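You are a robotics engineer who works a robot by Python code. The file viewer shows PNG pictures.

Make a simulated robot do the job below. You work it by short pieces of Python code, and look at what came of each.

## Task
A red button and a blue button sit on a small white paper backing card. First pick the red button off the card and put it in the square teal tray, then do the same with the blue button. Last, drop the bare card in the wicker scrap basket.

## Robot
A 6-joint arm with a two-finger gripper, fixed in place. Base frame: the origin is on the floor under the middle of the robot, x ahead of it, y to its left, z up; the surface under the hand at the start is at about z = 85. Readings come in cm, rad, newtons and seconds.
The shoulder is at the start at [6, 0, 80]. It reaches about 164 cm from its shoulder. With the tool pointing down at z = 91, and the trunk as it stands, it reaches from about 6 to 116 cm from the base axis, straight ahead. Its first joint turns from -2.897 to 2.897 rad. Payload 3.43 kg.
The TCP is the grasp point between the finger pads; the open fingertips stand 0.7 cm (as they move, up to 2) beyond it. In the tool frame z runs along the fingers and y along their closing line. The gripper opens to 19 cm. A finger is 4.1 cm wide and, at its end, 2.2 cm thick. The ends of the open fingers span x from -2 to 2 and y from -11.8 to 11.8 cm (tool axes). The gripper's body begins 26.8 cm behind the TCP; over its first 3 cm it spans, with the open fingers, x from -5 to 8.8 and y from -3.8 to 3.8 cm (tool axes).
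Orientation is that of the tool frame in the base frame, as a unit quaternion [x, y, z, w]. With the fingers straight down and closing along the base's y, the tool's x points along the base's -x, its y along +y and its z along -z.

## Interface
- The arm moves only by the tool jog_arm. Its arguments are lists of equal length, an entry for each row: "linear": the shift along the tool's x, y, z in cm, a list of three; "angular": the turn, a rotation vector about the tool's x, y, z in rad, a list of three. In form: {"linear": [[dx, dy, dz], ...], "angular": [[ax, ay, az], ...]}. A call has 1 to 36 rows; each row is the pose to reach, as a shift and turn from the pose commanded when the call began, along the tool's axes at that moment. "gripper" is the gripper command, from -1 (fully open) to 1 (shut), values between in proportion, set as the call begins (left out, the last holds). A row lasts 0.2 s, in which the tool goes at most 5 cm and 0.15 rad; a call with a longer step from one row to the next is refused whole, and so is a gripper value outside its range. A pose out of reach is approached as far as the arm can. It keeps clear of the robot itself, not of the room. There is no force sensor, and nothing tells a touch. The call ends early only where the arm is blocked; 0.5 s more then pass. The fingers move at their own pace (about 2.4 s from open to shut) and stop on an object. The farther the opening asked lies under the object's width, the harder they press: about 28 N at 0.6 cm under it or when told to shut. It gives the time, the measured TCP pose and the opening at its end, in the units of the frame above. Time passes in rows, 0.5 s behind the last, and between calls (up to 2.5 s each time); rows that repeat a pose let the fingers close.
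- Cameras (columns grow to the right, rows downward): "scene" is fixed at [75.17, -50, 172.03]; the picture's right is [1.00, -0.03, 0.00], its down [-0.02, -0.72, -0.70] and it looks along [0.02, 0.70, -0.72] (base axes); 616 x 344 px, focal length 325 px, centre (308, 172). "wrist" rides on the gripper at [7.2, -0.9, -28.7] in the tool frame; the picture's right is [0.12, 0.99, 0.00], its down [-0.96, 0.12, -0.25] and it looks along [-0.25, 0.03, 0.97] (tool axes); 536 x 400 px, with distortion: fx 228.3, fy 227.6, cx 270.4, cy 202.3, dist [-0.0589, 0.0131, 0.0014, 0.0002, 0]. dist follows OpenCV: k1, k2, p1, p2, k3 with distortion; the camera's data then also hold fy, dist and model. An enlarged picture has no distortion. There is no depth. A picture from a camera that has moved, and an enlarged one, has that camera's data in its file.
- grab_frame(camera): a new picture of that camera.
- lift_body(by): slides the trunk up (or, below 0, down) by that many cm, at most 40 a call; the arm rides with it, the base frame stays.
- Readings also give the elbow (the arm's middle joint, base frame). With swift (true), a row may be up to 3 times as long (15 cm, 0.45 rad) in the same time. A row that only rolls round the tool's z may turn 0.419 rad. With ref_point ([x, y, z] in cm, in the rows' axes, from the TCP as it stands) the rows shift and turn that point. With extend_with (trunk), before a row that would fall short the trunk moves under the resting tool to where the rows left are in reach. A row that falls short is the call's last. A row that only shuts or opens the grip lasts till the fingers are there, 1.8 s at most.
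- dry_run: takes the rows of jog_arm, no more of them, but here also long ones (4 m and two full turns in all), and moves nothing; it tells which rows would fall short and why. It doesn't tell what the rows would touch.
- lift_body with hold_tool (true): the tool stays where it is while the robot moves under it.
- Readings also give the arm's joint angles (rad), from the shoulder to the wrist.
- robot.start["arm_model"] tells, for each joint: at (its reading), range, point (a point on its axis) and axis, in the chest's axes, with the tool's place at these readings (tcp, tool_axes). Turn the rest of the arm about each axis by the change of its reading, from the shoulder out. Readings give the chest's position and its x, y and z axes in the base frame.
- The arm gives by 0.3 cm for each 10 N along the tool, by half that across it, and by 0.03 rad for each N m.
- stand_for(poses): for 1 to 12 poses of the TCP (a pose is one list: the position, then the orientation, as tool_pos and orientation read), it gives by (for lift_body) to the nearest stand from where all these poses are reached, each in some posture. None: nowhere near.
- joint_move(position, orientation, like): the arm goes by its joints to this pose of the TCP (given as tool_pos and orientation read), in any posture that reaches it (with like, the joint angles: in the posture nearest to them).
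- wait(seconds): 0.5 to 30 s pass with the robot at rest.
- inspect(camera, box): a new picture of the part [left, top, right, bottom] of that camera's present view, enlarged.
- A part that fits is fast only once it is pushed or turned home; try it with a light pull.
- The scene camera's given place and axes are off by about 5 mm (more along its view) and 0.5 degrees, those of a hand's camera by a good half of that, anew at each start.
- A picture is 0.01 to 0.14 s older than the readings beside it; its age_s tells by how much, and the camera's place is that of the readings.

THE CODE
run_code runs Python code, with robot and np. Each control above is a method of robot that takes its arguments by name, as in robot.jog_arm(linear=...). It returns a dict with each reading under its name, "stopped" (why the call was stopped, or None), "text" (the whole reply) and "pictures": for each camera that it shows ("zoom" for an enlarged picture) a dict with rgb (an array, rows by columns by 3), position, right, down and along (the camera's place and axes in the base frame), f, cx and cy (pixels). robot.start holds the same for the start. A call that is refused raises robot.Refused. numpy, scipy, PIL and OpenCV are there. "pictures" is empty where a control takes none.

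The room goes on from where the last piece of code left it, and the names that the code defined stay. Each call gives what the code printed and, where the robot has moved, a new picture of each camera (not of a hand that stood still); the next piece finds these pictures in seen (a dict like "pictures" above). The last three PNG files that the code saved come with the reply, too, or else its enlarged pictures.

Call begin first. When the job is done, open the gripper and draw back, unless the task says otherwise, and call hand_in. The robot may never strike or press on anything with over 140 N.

Request:
begin()

```text
The code runs in /workdir/runs/start0.
clock: 0.0
tool_pos: [71.99, 1.54, 121.46]
orientation: [-0.001, 1.0, 0.0, 0.0]
gripper_width: 18.98
joint angles: [-0.024, 0.168, 0.0, 1.22, 0.0, 1.754, 0.024]
elbow: [22.36, 0.52, 149.04]
trunk travel left (down, up): [-17.5, 6.5]
chest position: [-0.11, 0.07, 80.03]
chest axes: [[1.0, -0.0002, -0.0001], [0.0002, 1.0, -0.0001], [0.0001, 0.0001, 1.0]]
at 0 s; pictures: scene, wrist
```

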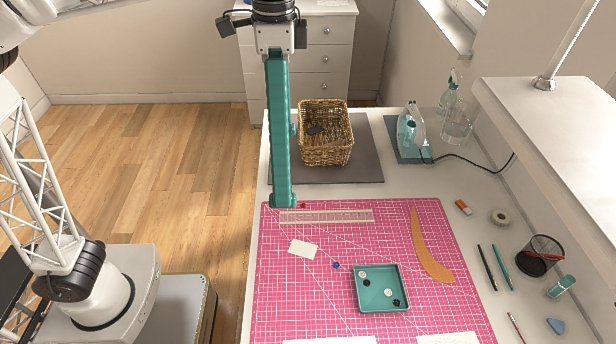

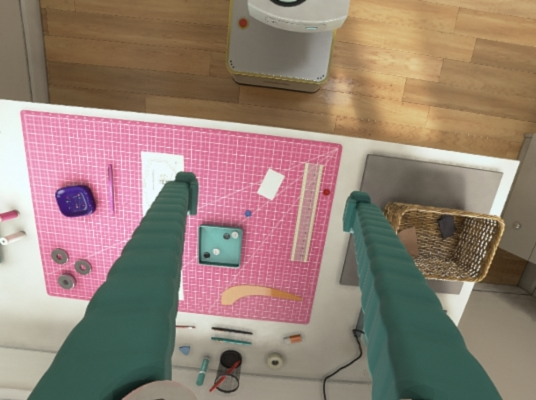

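```python
print(robot.start.keys())
print(robot.start['text'])
for k,v in robot.start['pictures'].items():
    print(k,{a:b for a,b in v.items() if a!='rgb'})
print(robot.start['arm_model'])
r=robot.inspect(camera='scene',box=[250,180,430,320])
r2=robot.inspect(camera='wrist',box=[190,150,350,280])
print(r['text'])
print({a:b for a,b in r2['pictures']['zoom'].items() if a!='rgb'})
```

```text
dict_keys(['stopped', 'text', 'clock', 'tool_pos', 'orientation', 'gripper_width', 'joint angles', 'elbow', 'trunk travel left (down, up)', 'chest position', 'chest axes', 'pictures', 'arm_model'])
clock: 0.0
tool_pos: [71.99, 1.54, 121.46]
orientation: [-0.001, 1.0, 0.0, 0.0]
gripper_width: 18.98
joint angles: [-0.024, 0.168, 0.0, 1.22, 0.0, 1.754, 0.024]
elbow: [22.36, 0.52, 149.04]
trunk travel left (down, up): [-17.5, 6.5]
chest position: [-0.11, 0.07, 80.03]
chest axes: [[1.0, -0.0002, -0.0001], [0.0002, 1.0, -0.0001], [0.0001, 0.0001, 1.0]]
scene {'position': array([ 75.17, -50.  , 172.03]), 'right': array([ 0.9996, -0.0272,  0.    ]), 'down': array([-0.0195, -0.7169, -0.6969]), 'along': array([ 0.019 ,  0.6966, -0.7172]), 'f': 325.1, 'cx': 308.0, 'cy': 172.0, 'age_s': 0.063}
wrist {'position': array([ 64.73,   0.93, 149.99]), 'right': array([-0.1181,  0.993 ,  0.0018]), 'down': array([0.9621, 0.114 , 0.2475]), 'along': array([ 0.2456,  0.031 , -0.9689]), 'f': 228.3, 'cx': 270.4, 'cy': 202.3, 'fy': 227.6, 'dist': array([-0.0589,  0.0131,  0.0014,  0.0002,  0.    ]), 'model': 'radial', 'age_s': 0.016}
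{'at': [-0.02461, 0.16738, 0.0, 1.22033, 0.0, 1.75388, 0.02478], 'range': [[-2.86234, 2.86234], [-1.46608, 2.05949], [0.0, 0.0], [0.03491, 2.56563], [-2.86234, 2.86234], [-2.00713, 2.00713], [-3.00197, 3.00197]], 'point': [[6.0, 0.0, -21.43], [6.0, 0.0, 0.01], [9.53, 0.08, 20.94], [22.47, 0.4, 68.99], [37.72, 0.77, 76.66], [71.97, 1.62, 83.0], [71.97, 1.62, 76.0]], 'axis': [[0.0001, 0.0001, -1.0], [-0.0246, 0.9997, 0.0001], [0.0, 0.0, 0.0], [-0.0246, 0.9997, 0.0001], [0.983, 0.0242, 0.1821], [-0.0246, 0.9997, 0.0], [0.0001, 0.0, -1.0]], 'slides': [False, False, False, False, False, False, False], 'tcp': [71.97, 1.62, 41.5], 'tool_axes': [[-1.0, 0.0002, -0.0001], [0.0002, 1.0, 0.0], [0.0001, 0.0, -1.0]]}
2.46 times; it has an f, cx and cy of its own
{'position': array([ 64.73,   0.93, 149.99]), 'right': array([-0.1181,  0.993 ,  0.0018]), 'down': array([0.9621, 0.114 , 0.2475]), 'along': array([ 0.2456,  0.031 , -0.9689]), 'f': 684.1, 'cx': 269.3, 'cy': 159.1, 'age_s': 0.016}
at 0 s; pictures: 002_zoom.png, 003_zoom.png
```

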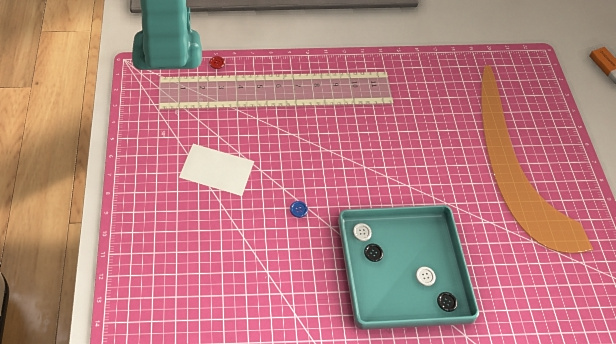

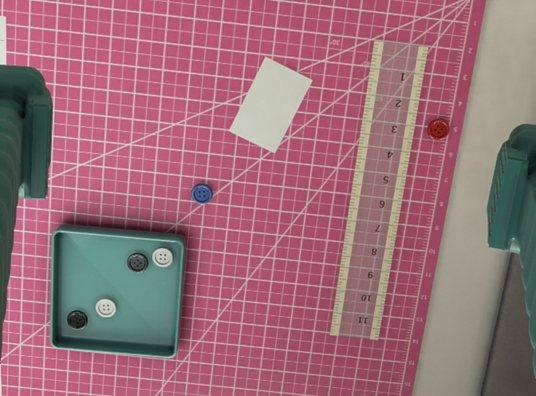

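```python
r=robot.inspect(camera='wrist',box=[0,90,220,320])
r=robot.inspect(camera='scene',box=[240,260,500,344])
r=robot.inspect(camera='scene',box=[260,80,480,210])
```

```text
at 0 s; pictures: 004_zoom.png, 005_zoom.png, 006_zoom.png
```

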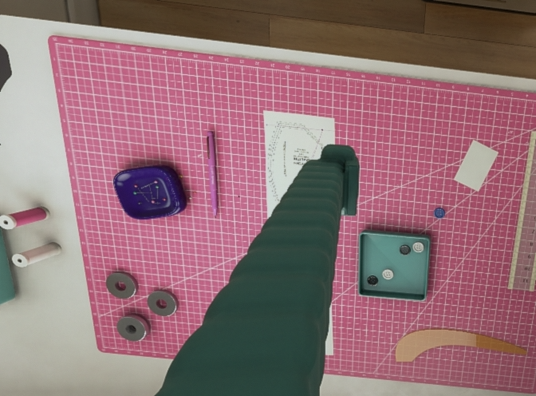

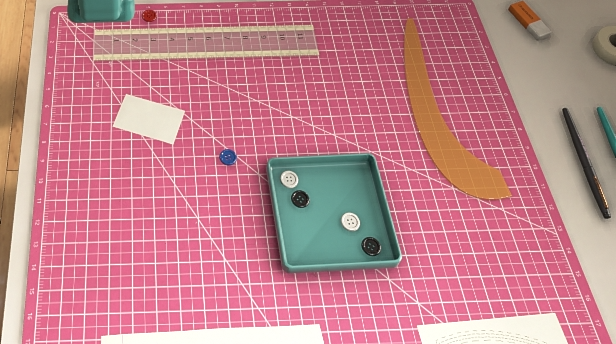

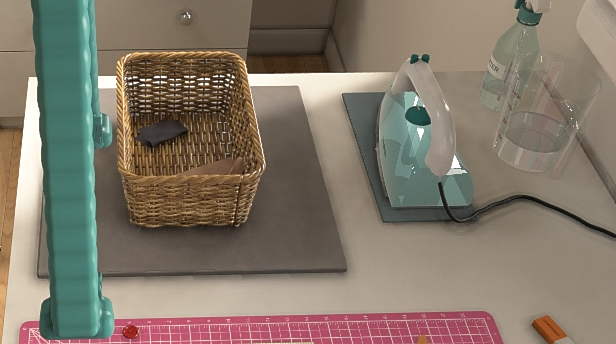

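```python
import cv2
from scipy.spatial.transform import Rotation as Rot
from PIL import Image
def ray(p,u,v):
    if 'dist' in p and p['dist'] is not None:
        K=np.array([[p['f'],0,p['cx']],[0,p.get('fy',p['f']),p['cy']],[0,0,1]])
        x,y=cv2.undistortPoints(np.array([[[u,v]]],float),K,np.array(p['dist']))[0,0]
    else:
        x=(u-p['cx'])/p['f']; y=(v-p['cy'])/p.get('fy',p['f'])
    d=np.array(p['along'])+x*np.array(p['right'])+y*np.array(p['down'])
    return np.array(p['position']),d/np.linalg.norm(d)
def onz(p,u,v,z):
    o,d=ray(p,u,v); return o+d*(z-o[2])/d[2]
def proj(p,P):
    q=np.array(P,float)-p['position']; x=q@p['right']/(q@p['along']); y=q@p['down']/(q@p['along'])
    if 'dist' in p and p['dist'] is not None:
        k1,k2,p1,p2,k3=p['dist']; r2=x*x+y*y; k=1+k1*r2+k2*r2*r2+k3*r2**3
        x,y=x*k+2*p1*x*y+p2*(r2+2*x*x), y*k+p1*(r2+2*y*y)+2*p2*x*y
    return np.array([p['cx']+p['f']*x,p['cy']+p.get('fy',p['f'])*y])
def tri(rays):
    A=np.zeros((3,3));b=np.zeros(3)
    for o,d in rays:
        M=np.eye(3)-np.outer(d,d);A+=M;b+=M@o
    P=np.linalg.solve(A,b)
    return P,[float(np.linalg.norm(np.cross(P-o,d))) for o,d in rays]
S=robot.start['pictures']['scene'];W0=robot.start['pictures']['wrist']
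for n,a,b in [('red',(302.5,205.3),(326,192)),('blue',(336,265),(248,213.5)),('card',(303,249),(270.5,184))]:
    print(n,tri([ray(S,*a),ray(W0,*b)]), onz(S,*a,85),onz(W0,*b,85))
st=dict(robot.start)
def Rdown(yaw=0):
    return Rot.from_euler('z',yaw)*Rot.from_matrix(np.array([[-1,0,0],[0,1,0],[0,0,-1.]]))
cmdP=np.array([72.0,1.6,121.5]); cmdR=Rdown(0)
def show(r):
    print({k:r[k] for k in ['stopped','clock','tool_pos','orientation','gripper_width','joint angles']})
def move(P=None,R=None,grip=None,step=4.0,astep=0.12,hold=0,verbose=True):
    global cmdP,cmdR,st
    P=cmdP.copy() if P is None else np.array(P,float)
    R=cmdR if R is None else R
    d=cmdR.inv().apply(P-cmdP); a=(cmdR.inv()*R).as_rotvec()
    n=int(max(1,np.ceil(np.linalg.norm(d)/step),np.ceil(np.linalg.norm(a)/astep)))
    assert n+hold<=36,n
    lin=[(d*(i+1)/n).tolist() for i in range(n)]+[d.tolist()]*hold
    ang=[(a*(i+1)/n).tolist() for i in range(n)]+[a.tolist()]*hold
    kw={} if grip is None else {'gripper':float(grip)}
    r=robot.jog_arm(linear=lin,angular=ang,**kw)
    st=r
    cmdP=P;cmdR=R
    if r['stopped']:
        print('STOPPED',r['text'])
        cmdP=np.array(r['tool_pos']);cmdR=Rot.from_quat(r['orientation'])
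    if verbose: show(r)
    return r
r=move([72,-30,121.5])
print(r['text'])
```

```text
red (array([75.59797385, 18.30890801, 85.94608604]), [0.4558581734612767, 0.45585817346126534]) [75.1800993  18.82511917 85.        ] [76.2028902 18.7418374 85.       ]
blue (array([85.01503972, -3.33359371, 84.95329209]), [0.416599189400922, 0.41659918940092927]) [84.61920512 -3.55122863 85.        ] [85.4144319  -3.20484127 85.        ]
card (array([75.4394829 ,  2.28718306, 84.77973439]), [0.38909577071740015, 0.389095770717376]) [75.07211428  2.00728415 85.        ] [75.78076875  2.3931264  85.        ]
{'stopped': None, 'clock': 2.1, 'tool_pos': [72.01, -29.98, 121.58], 'orientation': [0.0, 1.0, 0.004, 0.0], 'gripper_width': 18.98, 'joint angles': [0.431, 0.274, 0.0, 1.068, 0.007, 1.801, -0.429]}
clock: 2.1
tool_pos: [72.01, -29.98, 121.58]
orientation: [0.0, 1.0, 0.004, 0.0]
gripper_width: 18.98
joint angles: [0.431, 0.274, 0.0, 1.068, 0.007, 1.801, -0.429]
elbow: [27.42, -9.82, 146.75]
joints allow a turn about the tool's z of: [3.316, -2.443]
trunk travel left (down, up): [-17.5, 6.5]
chest position: [-0.11, 0.07, 80.03]
chest axes: [[1.0, 0.0, 0.0], [0.0, 1.0, 0.0], [0.0, 0.0, 1.0]]
at 2 s; pictures: scene, wrist
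```

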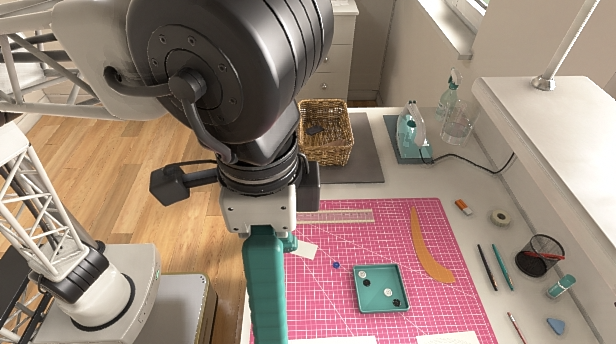

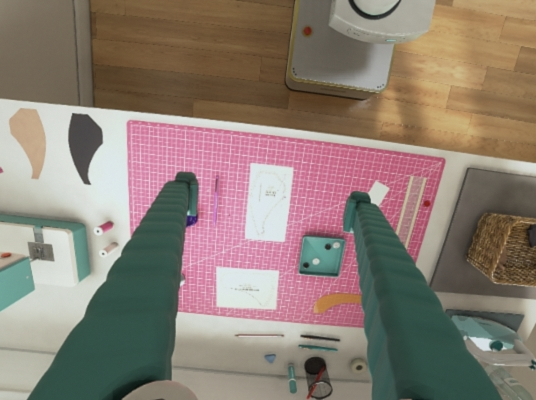

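```python
r=robot.inspect(camera='wrist',box=[190,150,370,320])
r=robot.inspect(camera='wrist',box=[0,90,200,320])
r=robot.inspect(camera='wrist',box=[170,290,400,400])
```

```text
at 2 s; pictures: 009_zoom.png, 010_zoom.png, 011_zoom.png
```

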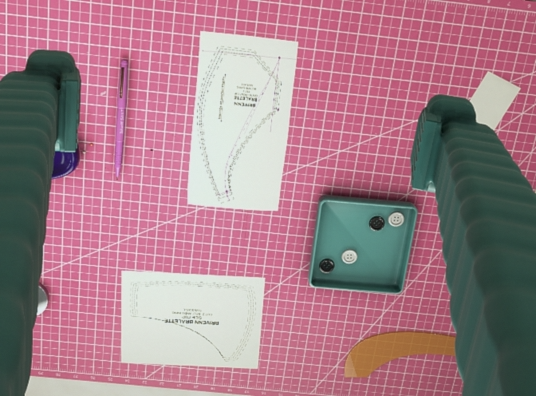

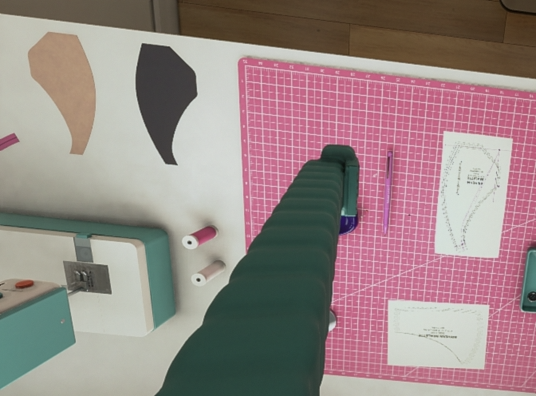

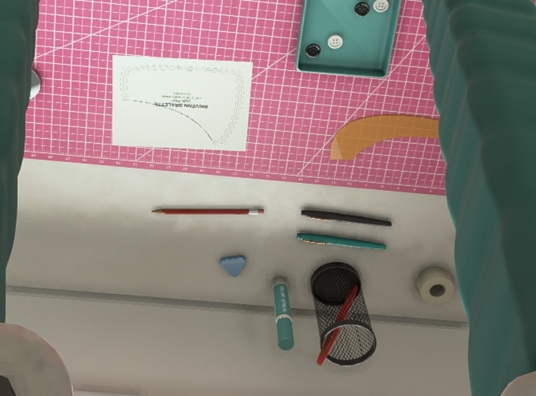

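```python
W1=seen['wrist']
r=move([78,2,112])
r=move([78,2,100],grip=0.6,hold=8)
z1=robot.inspect(camera='scene',box=[270,190,370,290])
z2=robot.inspect(camera='wrist',box=[200,130,350,260])
```

```text
{'stopped': None, 'clock': 4.4, 'tool_pos': [77.85, 1.94, 112.1], 'orientation': [0.0, 1.0, -0.003, -0.002], 'gripper_width': 18.98, 'joint angles': [-0.031, 0.232, 0.0, 1.318, -0.007, 1.593, 0.033]}
{'stopped': None, 'clock': 6.7, 'tool_pos': [77.99, 2.05, 99.99], 'orientation': [0.0, 1.0, 0.0, -0.001], 'gripper_width': 3.8, 'joint angles': [-0.03, 0.232, 0.0, 1.552, -0.002, 1.358, 0.031]}
at 7 s; pictures: scene, wrist, 014_zoom.png, 015_zoom.png
```

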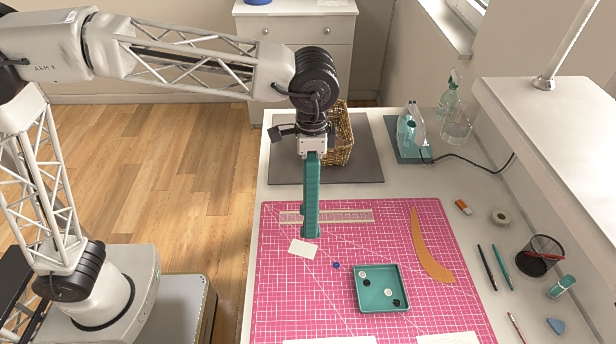

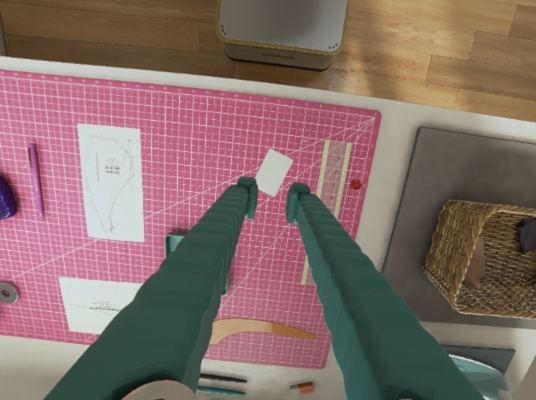

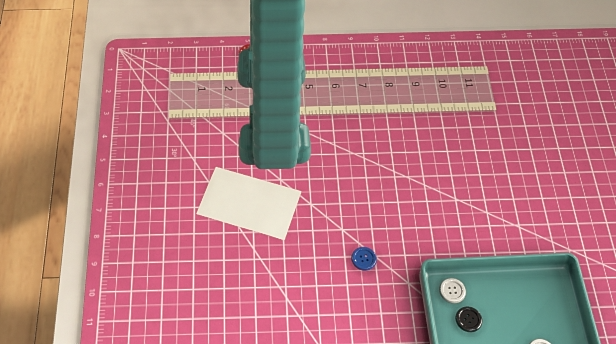

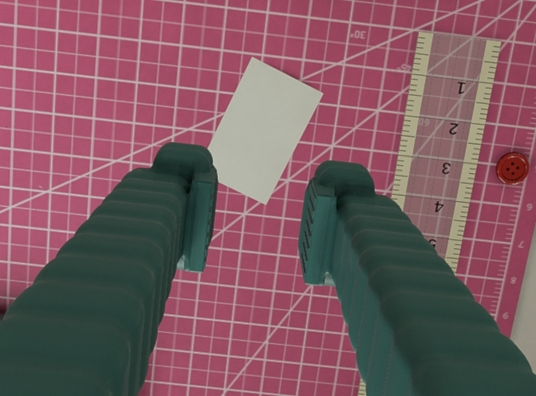

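```python
W2=seen['wrist']; Z2=z2['pictures']['zoom']
r=move([78,0,96],Rdown(-np.pi/2),hold=2)
p=proj(S,[78,0,96]);print(p)
z1=robot.inspect(camera='scene',box=[p[0]-45,p[1]-30,p[0]+45,p[1]+20])
z2=robot.inspect(camera='wrist',box=[210,140,340,240])
print({a:b for a,b in z1['pictures']['zoom'].items() if a!='rgb'})
print({a:b for a,b in z2['pictures']['zoom'].items() if a!='rgb'})
```

```text
{'stopped': None, 'clock': 10.0, 'tool_pos': [77.99, 0.31, 95.84], 'orientation': [0.708, 0.706, -0.001, -0.002], 'gripper_width': 3.8, 'joint angles': [-0.002, 0.244, 0.0, 1.618, 0.0, 1.285, 1.576]}
[313.34074164 234.12077765]
{'position': array([ 75.17, -50.  , 172.03]), 'right': array([ 0.9996, -0.0272,  0.    ]), 'down': array([-0.0195, -0.7169, -0.6969]), 'along': array([ 0.019 ,  0.6966, -0.7172]), 'f': 2224.9, 'cx': 271.7, 'cy': -218.8, 'age_s': 0.086}
{'position': array([ 77.14,   7.38, 124.53]), 'right': array([ 0.9933,  0.1157, -0.004 ]), 'down': array([ 0.1131, -0.9622,  0.2479]), 'along': array([ 0.0249, -0.2467, -0.9688]), 'f': 892.3, 'cx': 249.6, 'cy': 246.8, 'age_s': 0.039}
at 10 s; pictures: scene, wrist, 018_zoom.png, 019_zoom.png
```

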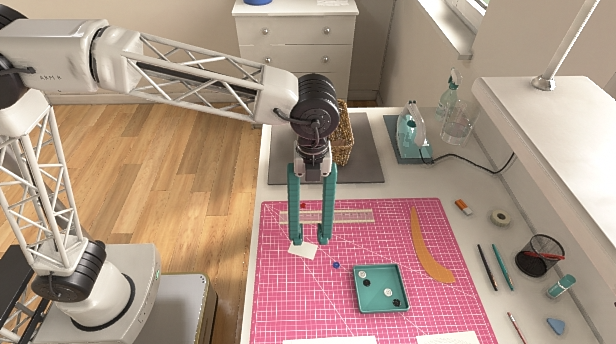

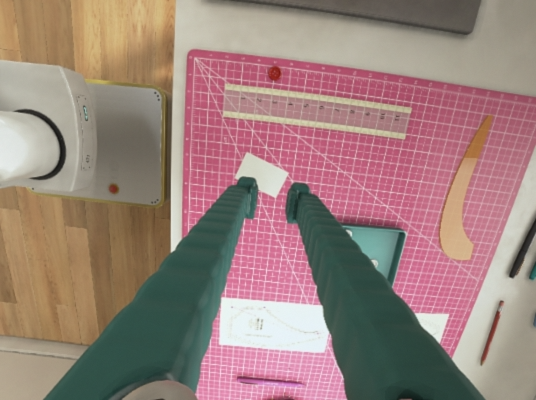

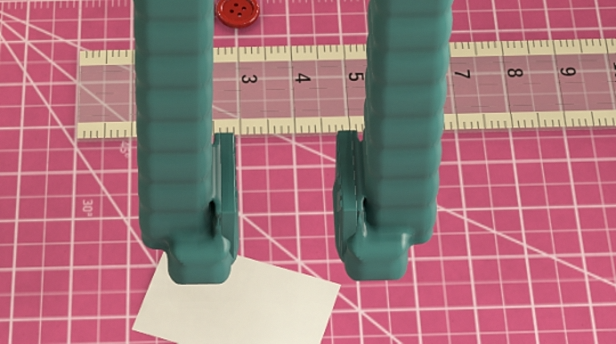

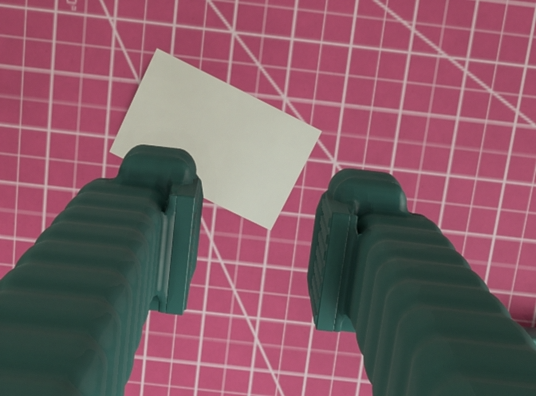

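```python
def zoomat(cam,P,half=25,pic=None):
    if pic is None: pic=robot.grab_frame(camera=cam)['pictures'][cam]
    u,v=proj(pic,P)
    H,Wd=pic['rgb'].shape[:2]
    hw=half*Wd/H
    l=min(max(u-hw,0),Wd-2*hw); t=min(max(v-half,0),H-2*half)
    return robot.inspect(camera=cam,box=[l,t,l+2*hw,t+2*half])['pictures']['zoom']
RED=np.array([75.7,18.6,85.3]);BLUE=np.array([85.1,-3.3,85.3]);CARD=np.array([75.5,2.3,85])
views=[]
def collect():
    r=robot.wait(seconds=0.6)
    pic=robot.grab_frame(camera='wrist')['pictures']['wrist']
    d={'pos':np.array(r['tool_pos']),'q':np.array(r['orientation']),'pic':pic}
    for n,P in [('red',RED),('blue',BLUE),('card',CARD)]:
        d[n]=zoomat('wrist',P,36,pic)
    views.append(d)
    print(r['tool_pos'],r['orientation'],pic['position'])
for P,yaw in [([80,-12,96],-np.pi/2),([70,-10,93],-np.pi/2),([90,8,96],0),([92,12,104],0)]:
    move(P,Rdown(yaw),verbose=False)
    collect()
rows=[np.hstack([cv2.resize(v[n]['rgb'],(402,300)) for n in ['red','blue','card']]) for v in views]
Image.fromarray(np.vstack(rows)).save('a.png')
```

```text
[79.98, -11.92, 96.14] [0.707, 0.707, -0.002, -0.001] [ 79.15  -4.75 124.76]
[70.14, -9.83, 93.09] [0.707, 0.707, 0.001, 0.0] [ 69.24  -2.68 121.76]
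[90.13, 8.01, 96.01] [0.001, 1.0, -0.001, 0.001] [ 82.67   7.42 124.61]
[91.95, 11.96, 104.06] [0.001, 1.0, -0.002, 0.001] [ 84.78  11.29 132.7 ]
at 19 s; pictures: scene, wrist, a.png
```

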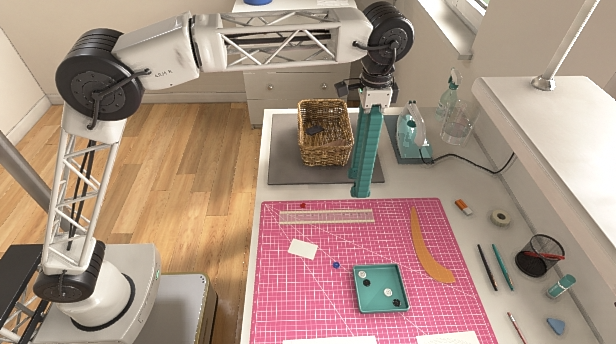

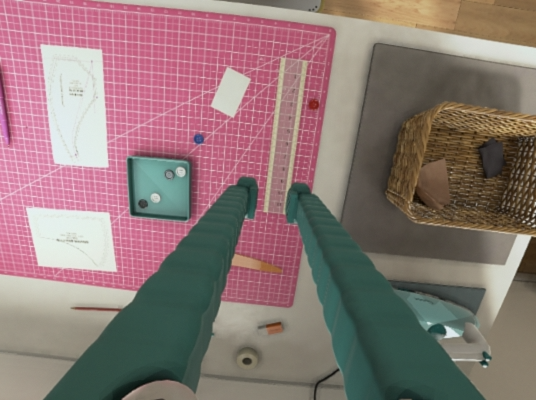

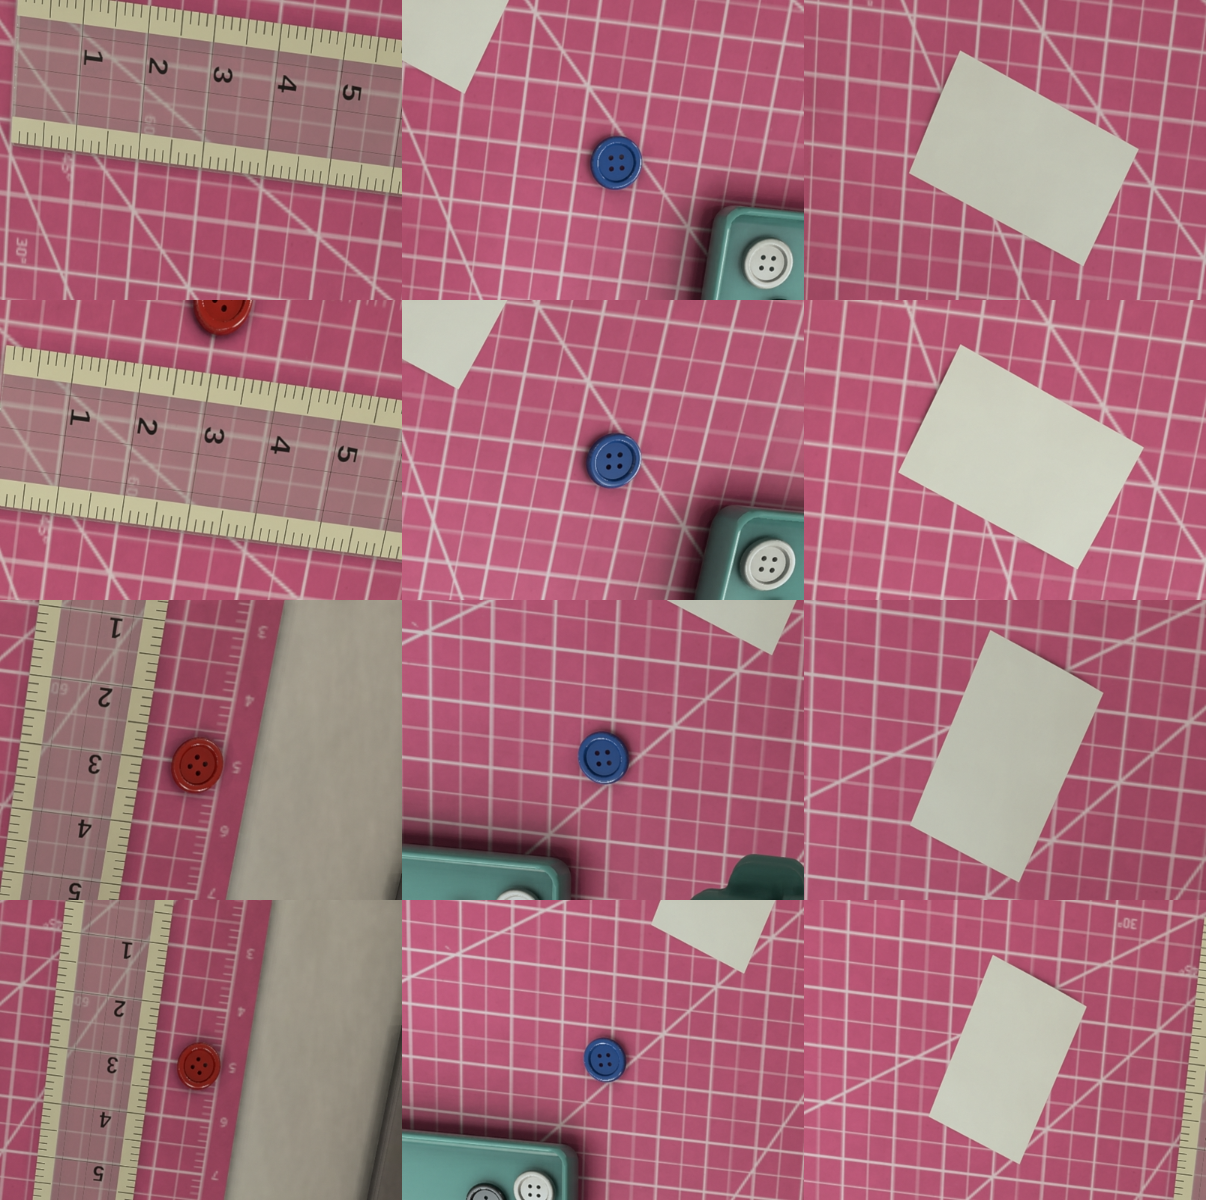

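```python
for P,yaw in [([78,22,98],np.pi/2),([68,16,94],np.pi/2),([84,18,110],np.pi/2),([80,2,102],-np.pi/3)]:
    move(P,Rdown(yaw),verbose=False)
    collect()
def det_btn(z,col):
    im=z['rgb'].astype(float);R,G,B=im[...,0],im[...,1],im[...,2]
    m=((R>1.9*G)&(B<G*1.15+4)&(R>40)) if col=='red' else ((B>R+20)&(B>G+12))
    m=cv2.morphologyEx(m.astype(np.uint8),cv2.MORPH_CLOSE,np.ones((7,7),np.uint8))
    m=cv2.morphologyEx(m,cv2.MORPH_OPEN,np.ones((3,3),np.uint8))
    cs,_=cv2.findContours(m,cv2.RETR_EXTERNAL,cv2.CHAIN_APPROX_NONE)
    if not cs: return None
    c=max(cs,key=cv2.contourArea)
    if cv2.contourArea(c)<400: return None
    x,y,w,h=cv2.boundingRect(c)
    if x<2 or y<2 or x+w>m.shape[1]-2 or y+h>m.shape[0]-2: return None
    c=cv2.convexHull(c); M=cv2.moments(c)
    return np.array([M['m10']/M['m00'],M['m01']/M['m00']]),np.sqrt(M['m00']*4/np.pi)
def det_card(z,zz=85):
    im=z['rgb'].astype(float);R,G,B=im[...,0],im[...,1],im[...,2]
    m=((G>135)&(G>R-14)&(G-B<35)).astype(np.uint8)
    m=cv2.morphologyEx(m,cv2.MORPH_OPEN,np.ones((7,7),np.uint8))
    cs,_=cv2.findContours(m,cv2.RETR_EXTERNAL,cv2.CHAIN_APPROX_NONE)
    c=max(cs,key=cv2.contourArea)
    ap=cv2.approxPolyDP(c,12,True)[:,0].astype(float)
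    if len(ap)!=4: return None
    pts=c[:,0].astype(float);L=[]
    for i in range(4):
        a,b=ap[i],ap[(i+1)%4];d=(b-a);l=np.linalg.norm(d);d/=l;n=np.array([-d[1],d[0]])
        t=(pts-a)@d;s=(pts-a)@n;q=pts[(t>0.12*l)&(t<0.88*l)&(abs(s)<7)]
        vx,vy,x0,y0=cv2.fitLine(q.astype(np.float32),cv2.DIST_HUBER,0,.01,.01).ravel()
        L.append(np.cross([x0,y0,1],[x0+vx,y0+vy,1]))
    C=[np.cross(L[i],L[(i+1)%4]) for i in range(4)];C=np.array([c[:2]/c[2] for c in C])
    Pw=np.array([onz(z,*c,zz) for c in C]);ce=Pw.mean(0)
    o=np.argsort(np.arctan2(Pw[:,1]-ce[1],Pw[:,0]-ce[0])%(2*np.pi))
    return C[o],Pw[o]
obs=[]
for i,v in enumerate(views):
    for n in ['red','blue']:
        d=det_btn(v[n],n)
        if d: obs.append((i,n,v[n],d[0])); P=onz(v[n],*d[0],85.3); print(i,n,P.round(2), (d[1]/v[n]['f']*((P-v[n]['position'])@v[n]['along'])).round(2))
    d=det_card(v['card'])
    if d:
        print(i,d[1][:,:2].round(2).tolist())
        for k in range(4): obs.append((i,'c%d'%k,v['card'],d[0][k]))
rows=[np.hstack([cv2.resize(v[n]['rgb'],(402,300)) for n in ['red','blue','card']]) for v in views[4:]]
Image.fromarray(np.vstack(rows)).save('a.png')
```

```text
[78.02, 22.13, 97.87] [0.708, -0.706, 0.001, 0.001] [ 78.61  15.08 126.51]
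[68.05, 16.12, 94.01] [0.707, -0.707, 0.002, -0.001] [ 68.79   9.06 122.64]
[83.95, 18.28, 110.06] [0.707, -0.707, 0.002, -0.001] [ 84.84  11.26 138.62]
[79.92, 1.84, 101.97] [0.499, 0.866, -0.001, 0.0] [ 75.45   7.9  130.42]
0 blue [85.79 -3.64 85.3 ] 2.13
0 [[80.82, 3.07], [73.27, 5.79], [71.62, 1.11], [79.14, -1.61]]
1 blue [85.76 -3.53 85.3 ] 2.1
1 [[80.82, 3.15], [73.31, 5.84], [71.65, 1.17], [79.16, -1.53]]
2 red [76.11 18.7  85.3 ] 2.27
2 blue [85.34 -3.42 85.3 ] 2.11
2 [[80.36, 3.22], [72.81, 5.93], [71.17, 1.27], [78.68, -1.44]]
3 red [76.24 18.75 85.3 ] 2.29
3 blue [85.46 -3.4  85.3 ] 2.12
3 [[80.46, 3.24], [72.94, 5.94], [71.3, 1.3], [78.79, -1.42]]
4 red [75.99 18.51 85.3 ] 2.19
4 blue [85.25 -3.62 85.3 ] 2.28
4 [[80.26, 3.01], [72.74, 5.7], [71.1, 1.03], [78.6, -1.69]]
5 red [76.61 18.2  85.3 ] 1.32
5 blue [85.37 -3.61 85.3 ] 2.23
5 [[80.43, 3.06], [72.91, 5.76], [71.24, 1.1], [78.76, -1.63]]
6 red [76.11 18.31 85.3 ] 1.95
6 blue [85.34 -3.62 85.3 ] 2.19
6 [[80.33, 3.02], [72.84, 5.7], [71.21, 1.07], [78.67, -1.64]]
7 red [76.36 18.56 85.3 ] 2.24
7 blue [85.61 -3.45 85.3 ] 2.02
at 33 s; pictures: scene, wrist, a.png
```

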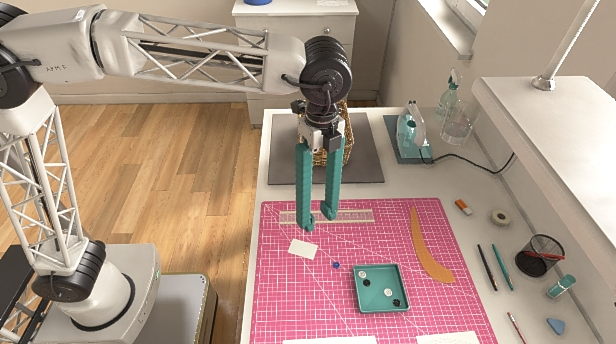

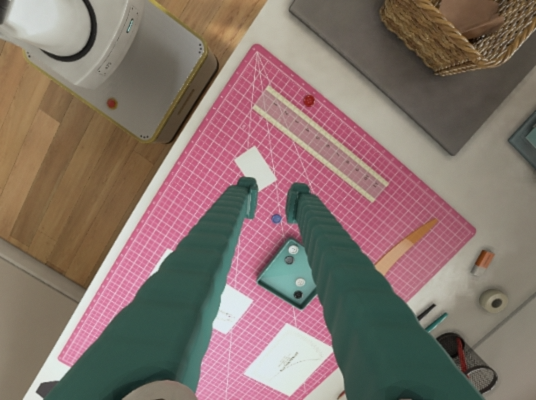

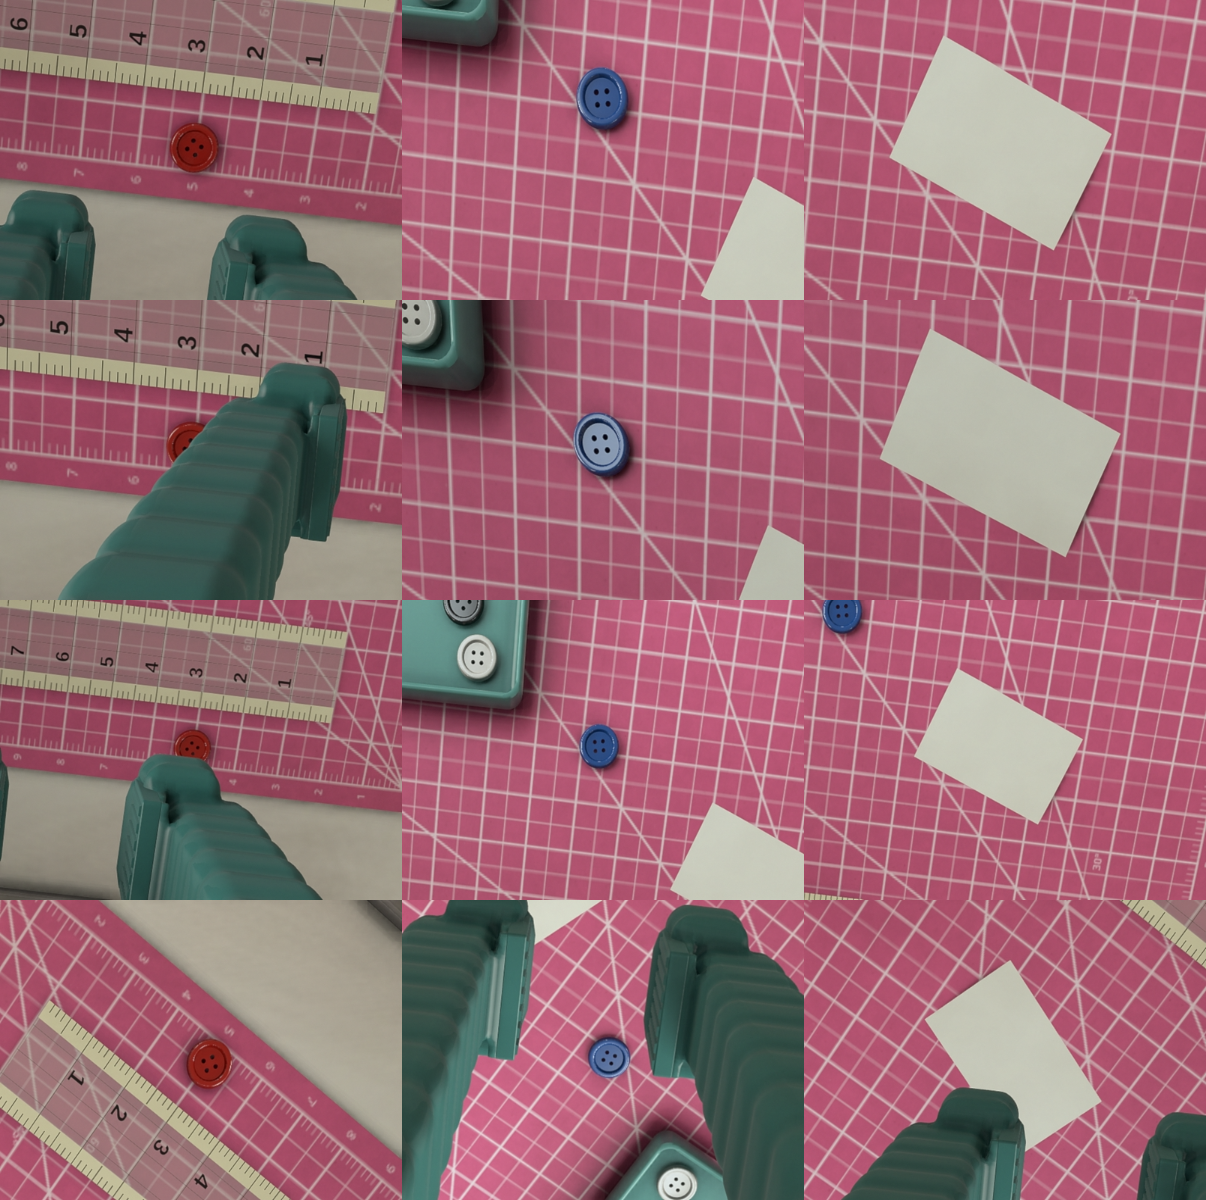

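```python
from scipy.optimize import least_squares
ob=[o for o in obs if not(o[1]=='red' and o[0] in (5,6))]
names=['red','blue','c0','c1','c2','c3']
def corr(p,x):
    M=np.array([p['right'],p['down'],p['along']]).T
    q=dict(p);M2=M@Rot.from_rotvec(x[3:6]).as_matrix()
    q['position']=p['position']+M@x[:3];q['right'],q['down'],q['along']=M2.T
    return q
def res(x):
    out=[]
    for i,n,z,uv in ob:
        P=x[6+3*names.index(n):9+3*names.index(n)]
        q=corr(z,x);d=(P-q['position'])@q['along']
        out+=list((proj(q,P)-uv)/z['f']*d/0.06)
    out+=list(x[:3]/0.3)+list(x[3:6]/0.005)
    return np.array(out)
x0=np.r_[np.zeros(6),RED,BLUE,[80.5,3.1,85],[73,5.8,85],[71.3,1.1,85],[78.8,-1.6,85]]
s=least_squares(res,x0);X=s.x;print(X[:6].round(4));print(X[6:].reshape(-1,3).round(2));print(np.std(s.fun)*0.06)
print(np.sqrt(np.diag(np.linalg.inv(s.jac.T@s.jac))).round(3))
CAL=X[:6].copy()
RED=X[6:9];BLUE=X[9:12];CC=X[12:].reshape(4,3)
print([np.linalg.norm(CC[i]-CC[(i+1)%4]).round(2) for i in range(4)])
```

```text
[-3.341e-01 -6.100e-03  1.670e-02  1.000e-04  3.100e-03 -3.000e-04]
[[76.17 18.52 85.16]
 [85.49 -3.57 85.36]
 [80.51  3.07 85.23]
 [73.03  5.74 85.27]
 [71.39  1.11 85.22]
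 [78.86 -1.57 85.25]]
0.05226647306121771
[0.076 0.102 0.291 0.002 0.002 0.002 0.041 0.06  0.405 0.036 0.035 0.315
 0.025 0.024 0.316 0.025 0.022 0.317 0.029 0.027 0.319 0.026 0.03  0.317]
[np.float64(7.94), np.float64(4.92), np.float64(7.93), np.float64(4.93)]
at 33 s; pictures: none, as the robot has not moved
```

```python
move([76,-7,92],Rdown(-np.pi/2),hold=2)
move([76,-7,88.0],step=1.5,hold=3)
def gray(p): return cv2.cvtColor(p['rgb'],cv2.COLOR_RGB2GRAY).astype(np.float32)
log=[]
for z in np.arange(87.9,87.15,-0.1):
    r=move([76,-7,z],hold=1,verbose=False)
    log.append((z,r['tool_pos'],r['orientation'],r['gripper_width']))
    print(round(z,2),r['tool_pos'],r['orientation'],r['gripper_width'],round(r['tool_pos'][2]-z,2))
    if r['tool_pos'][2]-z>0.25: break
z1=zoomat('scene',[76,-7,86],16)
z2=robot.inspect(camera='wrist',box=[220,160,330,240])
```

```text
{'stopped': None, 'clock': 34.5, 'tool_pos': [75.91, -7.03, 91.93], 'orientation': [0.706, 0.708, -0.001, -0.002], 'gripper_width': 3.8, 'joint angles': [0.101, 0.232, 0.0, 1.71, 0.003, 1.203, 1.466]}
{'stopped': None, 'clock': 35.8, 'tool_pos': [76.07, -6.92, 87.93], 'orientation': [0.706, 0.708, 0.0, -0.002], 'gripper_width': 3.8, 'joint angles': [0.099, 0.253, 0.0, 1.765, 0.0, 1.127, 1.468]}
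87.9 [76.08, -7.08, 87.76] [0.706, 0.708, -0.001, -0.002] 3.8 -0.14
87.8 [76.08, -7.07, 87.77] [0.706, 0.708, 0.0, -0.002] 3.8 -0.03
87.7 [75.98, -7.03, 87.63] [0.706, 0.708, 0.0, -0.002] 3.8 -0.07
87.6 [75.84, -7.05, 87.63] [0.706, 0.708, -0.001, -0.002] 3.8 0.03
87.5 [75.88, -7.03, 87.41] [0.706, 0.708, -0.001, -0.002] 3.8 -0.09
87.4 [75.99, -6.95, 87.44] [0.706, 0.708, -0.001, -0.002] 3.8 0.04
87.3 [76.0, -6.95, 87.39] [0.706, 0.708, 0.0, -0.002] 3.8 0.09
87.2 [75.89, -7.05, 87.28] [0.706, 0.708, 0.0, -0.001] 3.8 0.08
at 40 s; pictures: scene, wrist, 082_zoom.png, 083_zoom.png
```

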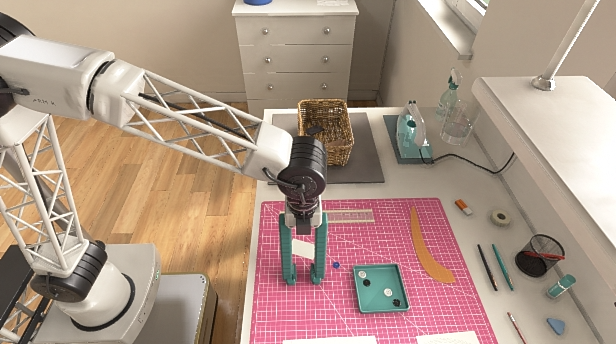

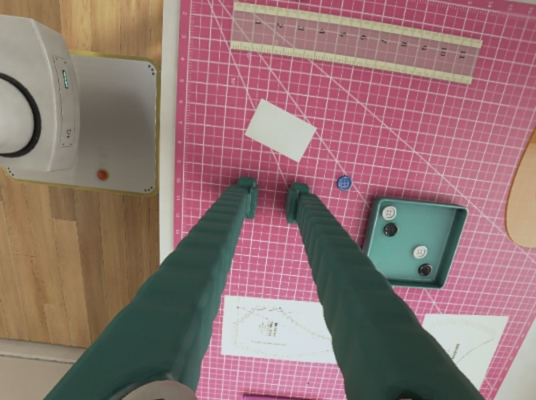

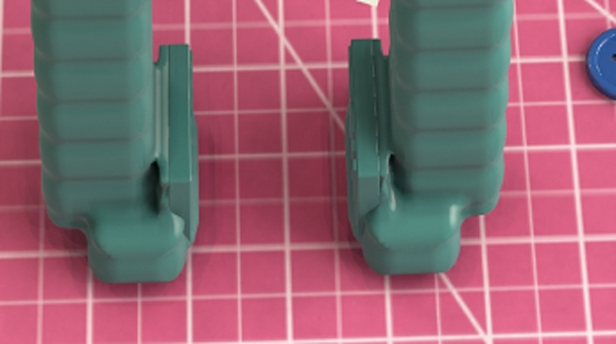

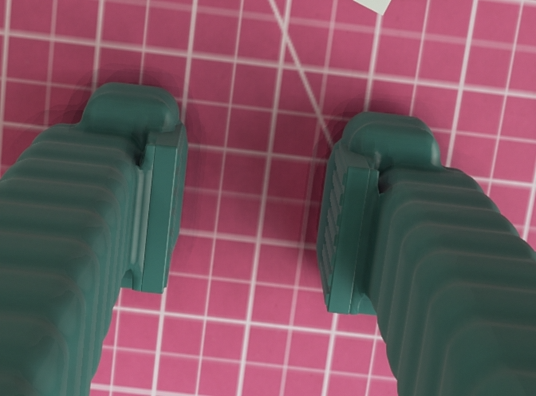

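```python
ZM=85.2
def wpic(): return robot.grab_frame(camera='wrist')['pictures']['wrist']
def g8(p): return cv2.GaussianBlur(cv2.cvtColor(p['rgb'],cv2.COLOR_RGB2GRAY),(0,0),0.8)
class Trk:
    def __init__(s,p,xr=(65,112),yr=(-45,19.5)):
        s.p=corr(p,CAL);s.g=g8(p)
        im=p['rgb'].astype(int);fm=((im[...,1]>im[...,0]+8)).astype(np.uint8)
        fm=cv2.dilate(cv2.morphologyEx(fm,cv2.MORPH_OPEN,np.ones((5,5),np.uint8)),np.ones((25,25),np.uint8))
        pts=cv2.goodFeaturesToTrack(s.g,600,0.01,7,mask=1-fm)[:,0]
        Pw=np.array([onz(s.p,*u,ZM) for u in pts])
        k=(Pw[:,0]>xr[0])&(Pw[:,0]<xr[1])&(Pw[:,1]>yr[0])&(Pw[:,1]<yr[1])
        s.pts=pts[k];s.Pw=Pw[k]
    def pose(s,p):
        g=g8(p).astype(float);g=np.clip(g*s.g.mean()/g.mean(),0,255).astype(np.uint8)
        n,stt,err=cv2.calcOpticalFlowPyrLK(s.g,g,s.pts.reshape(-1,1,2),None,winSize=(17,17),maxLevel=1)
        k=stt[:,0]==1;n=n[k,0];Pw=s.Pw[k]
        K=np.array([[p['f'],0,p['cx']],[0,p['fy'],p['cy']],[0,0,1]])
        M=np.array([s.p['right'],s.p['down'],s.p['along']]);r0=Rot.from_matrix(M).as_rotvec()
        def f(x):
            Rm=Rot.from_rotvec(x[3:]).as_matrix()@M
            uv=cv2.projectPoints(Pw,cv2.Rodrigues(Rm)[0],-Rm@(s.p['position']+x[:3]),K,p['dist'])[0][:,0]
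            return (uv-n).ravel()
        x=least_squares(f,np.zeros(6),loss='soft_l1',f_scale=0.1,diff_step=None,x_scale=[1,1,1,.03,.03,.03]).x
        # displacement of the TCP
        tc=M@(cmdP-s.p['position']);Rm=Rot.from_rotvec(x[3:]).as_matrix()@M
        return x[:3],(s.p['position']+x[:3]+Rm.T@tc-cmdP)
move([76,-7,87.6],hold=3,verbose=False)
T=Trk(wpic());print(len(T.pts))
for z in np.arange(87.5,86.75,-0.1):
    r=move([76,-7,z],hold=2,verbose=False)
    dc,dt=T.pose(wpic())
    lag=dt[2]-(z-87.6)
    print(round(z,2),r['tool_pos'],r['gripper_width'],dc.round(3),dt.round(3),'lag',round(lag,3))
    if lag>0.15: break
```

```text
510
87.5 [76.0, -7.04, 87.34] 3.8 [ 0.011 -0.003 -0.13 ] [ 0.001 -0.004 -0.132] lag -0.032
87.4 [76.01, -7.05, 87.34] 3.8 [ 0.007 -0.005 -0.125] [ 0.004 -0.005 -0.127] lag 0.073
87.3 [75.96, -7.1, 87.28] 3.8 [ 0.011 -0.004 -0.238] [ 0.005 -0.003 -0.24 ] lag 0.06
87.2 [75.96, -7.1, 87.27] 3.8 [-0.053  0.001 -0.254] [ 0.004 -0.003 -0.253] lag 0.147
87.1 [75.96, -7.1, 87.26] 3.8 [-0.083  0.002 -0.262] [ 0.006 -0.003 -0.259] lag 0.241
at 44 s; pictures: scene, wrist
```

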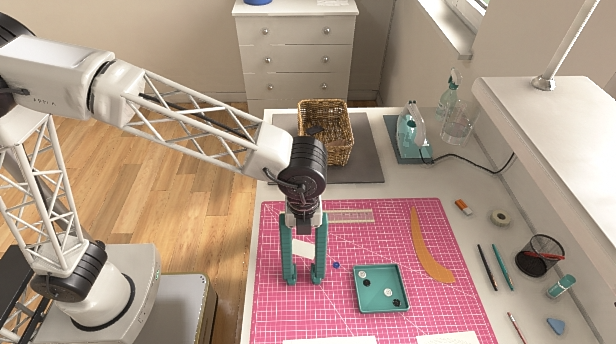

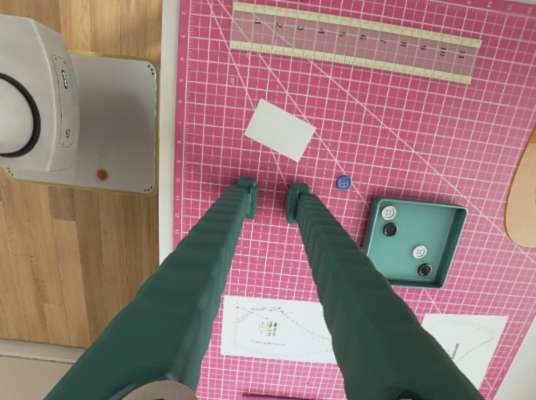

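```python
ZC=87.28
move([76,-7,93],verbose=False)
move([76.17,18.75,93],verbose=False,hold=1)
move([76.17,18.75,88.6],step=1.5,hold=3)
def wz(box=[220,160,330,240]): return corr(robot.inspect(camera='wrist',box=box)['pictures']['zoom'],CAL)
z1=zoomat('scene',[76,18.5,86],16)
z2=wz()
d=det_btn(z2,'red');print(d, onz(z2,*d[0],85.5) if d else None)
```

```text
{'stopped': None, 'clock': 48.4, 'tool_pos': [76.11, 18.79, 88.62], 'orientation': [0.706, 0.708, -0.001, -0.002], 'gripper_width': 3.8, 'joint angles': [-0.262, 0.279, 0.0, 1.712, 0.002, 1.154, 1.827]}
(array([258.80520183, 190.95874226]), np.float64(88.59393418016784)) [76.31743868 18.60249988 85.5       ]
at 48 s; pictures: scene, wrist, 102_zoom.png, 103_zoom.png
```

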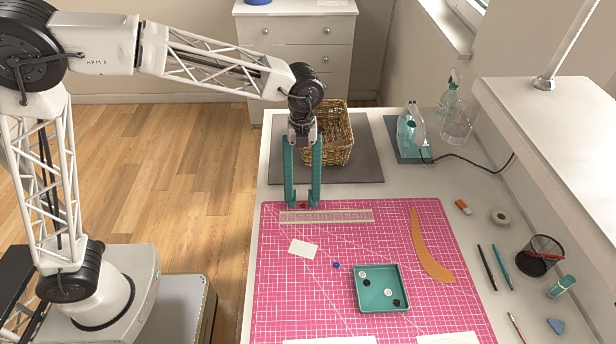

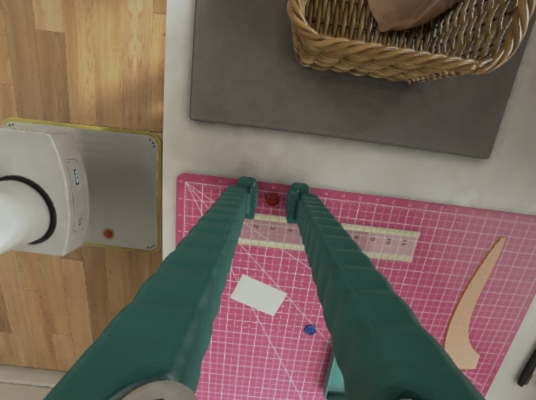

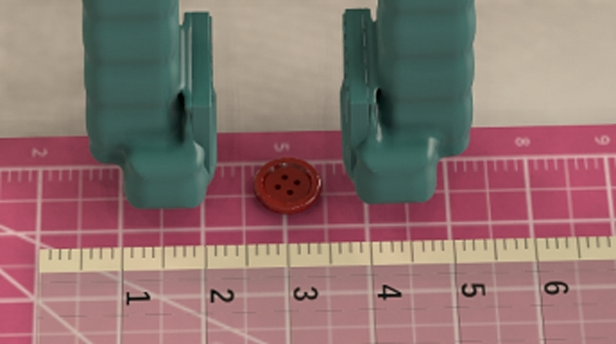

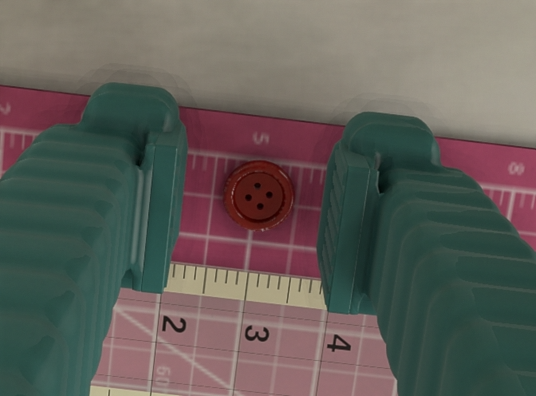

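```python
print(onz(z2,175,264,85.55),onz(z2,320,279,85.55))
move([76.3,18.75,87.6],step=0.5,hold=2)
move([76.3,18.75,87.35],step=0.5,hold=2)
z1=zoomat('scene',[76,18.5,86],16)
z2=wz()
d=det_btn(z2,'red');print(d, onz(z2,*d[0],85.5) if d else None)
```

```text
[74.10901857 16.07270014 85.55      ] [78.48480478 16.1446589  85.55      ]
{'stopped': None, 'clock': 49.5, 'tool_pos': [76.37, 18.88, 87.6], 'orientation': [0.706, 0.708, -0.001, -0.002], 'gripper_width': 3.8, 'joint angles': [-0.26, 0.286, 0.0, 1.721, 0.002, 1.138, 1.827]}
{'stopped': None, 'clock': 50.2, 'tool_pos': [76.38, 18.72, 87.41], 'orientation': [0.706, 0.708, 0.0, -0.001], 'gripper_width': 3.8, 'joint angles': [-0.26, 0.286, 0.0, 1.726, 0.002, 1.133, 1.827]}
(array([263.8658609 , 199.62381255]), np.float64(100.03830677104835)) [76.5308778  18.73086734 85.5       ]
at 50 s; pictures: scene, wrist, 108_zoom.png, 109_zoom.png
```

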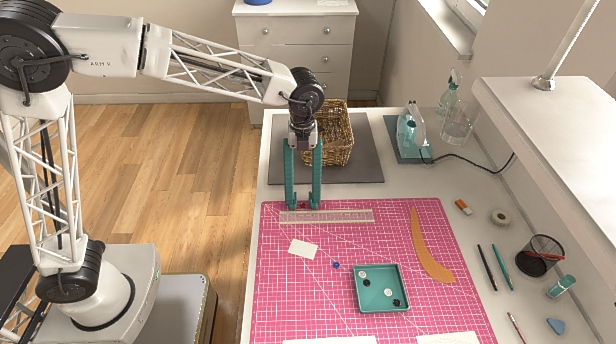

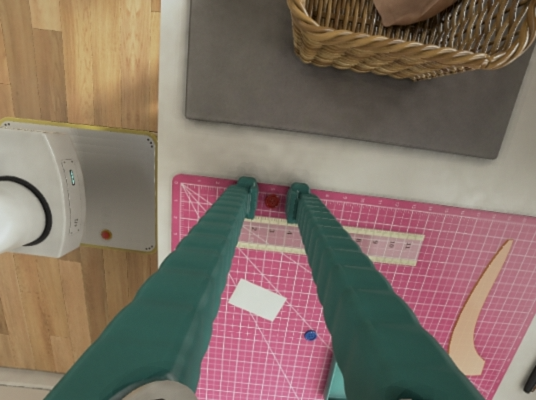

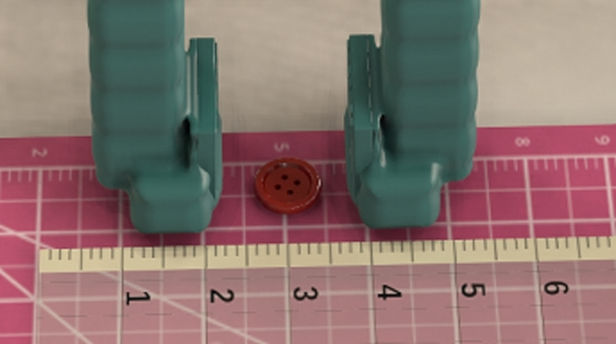

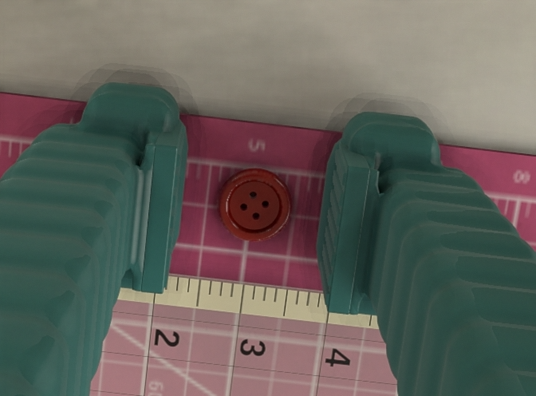

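```python
def gw(w): return 1-w/9.5
move(grip=gw(2.5),hold=4)
move(grip=gw(1.5),hold=6)
za=wz()
move([76.3,18.75,88.6],step=0.4,hold=2)
z1=zoomat('scene',[76,18.5,86],16)
z2=wz()
```

```text
{'stopped': None, 'clock': 51.8, 'tool_pos': [76.39, 18.73, 87.39], 'orientation': [0.706, 0.708, 0.0, -0.001], 'gripper_width': 2.47, 'joint angles': [-0.26, 0.286, 0.0, 1.726, 0.002, 1.131, 1.827]}
{'stopped': None, 'clock': 53.8, 'tool_pos': [76.39, 18.74, 87.37], 'orientation': [0.706, 0.708, 0.0, -0.001], 'gripper_width': 1.47, 'joint angles': [-0.262, 0.288, 0.0, 1.726, 0.002, 1.131, 1.827]}
{'stopped': None, 'clock': 55.1, 'tool_pos': [76.36, 18.78, 88.56], 'orientation': [0.706, 0.708, 0.0, -0.001], 'gripper_width': 1.47, 'joint angles': [-0.26, 0.281, 0.0, 1.71, 0.002, 1.154, 1.827]}
at 55 s; pictures: scene, wrist, 113_zoom.png, 116_zoom.png, 117_zoom.png
```

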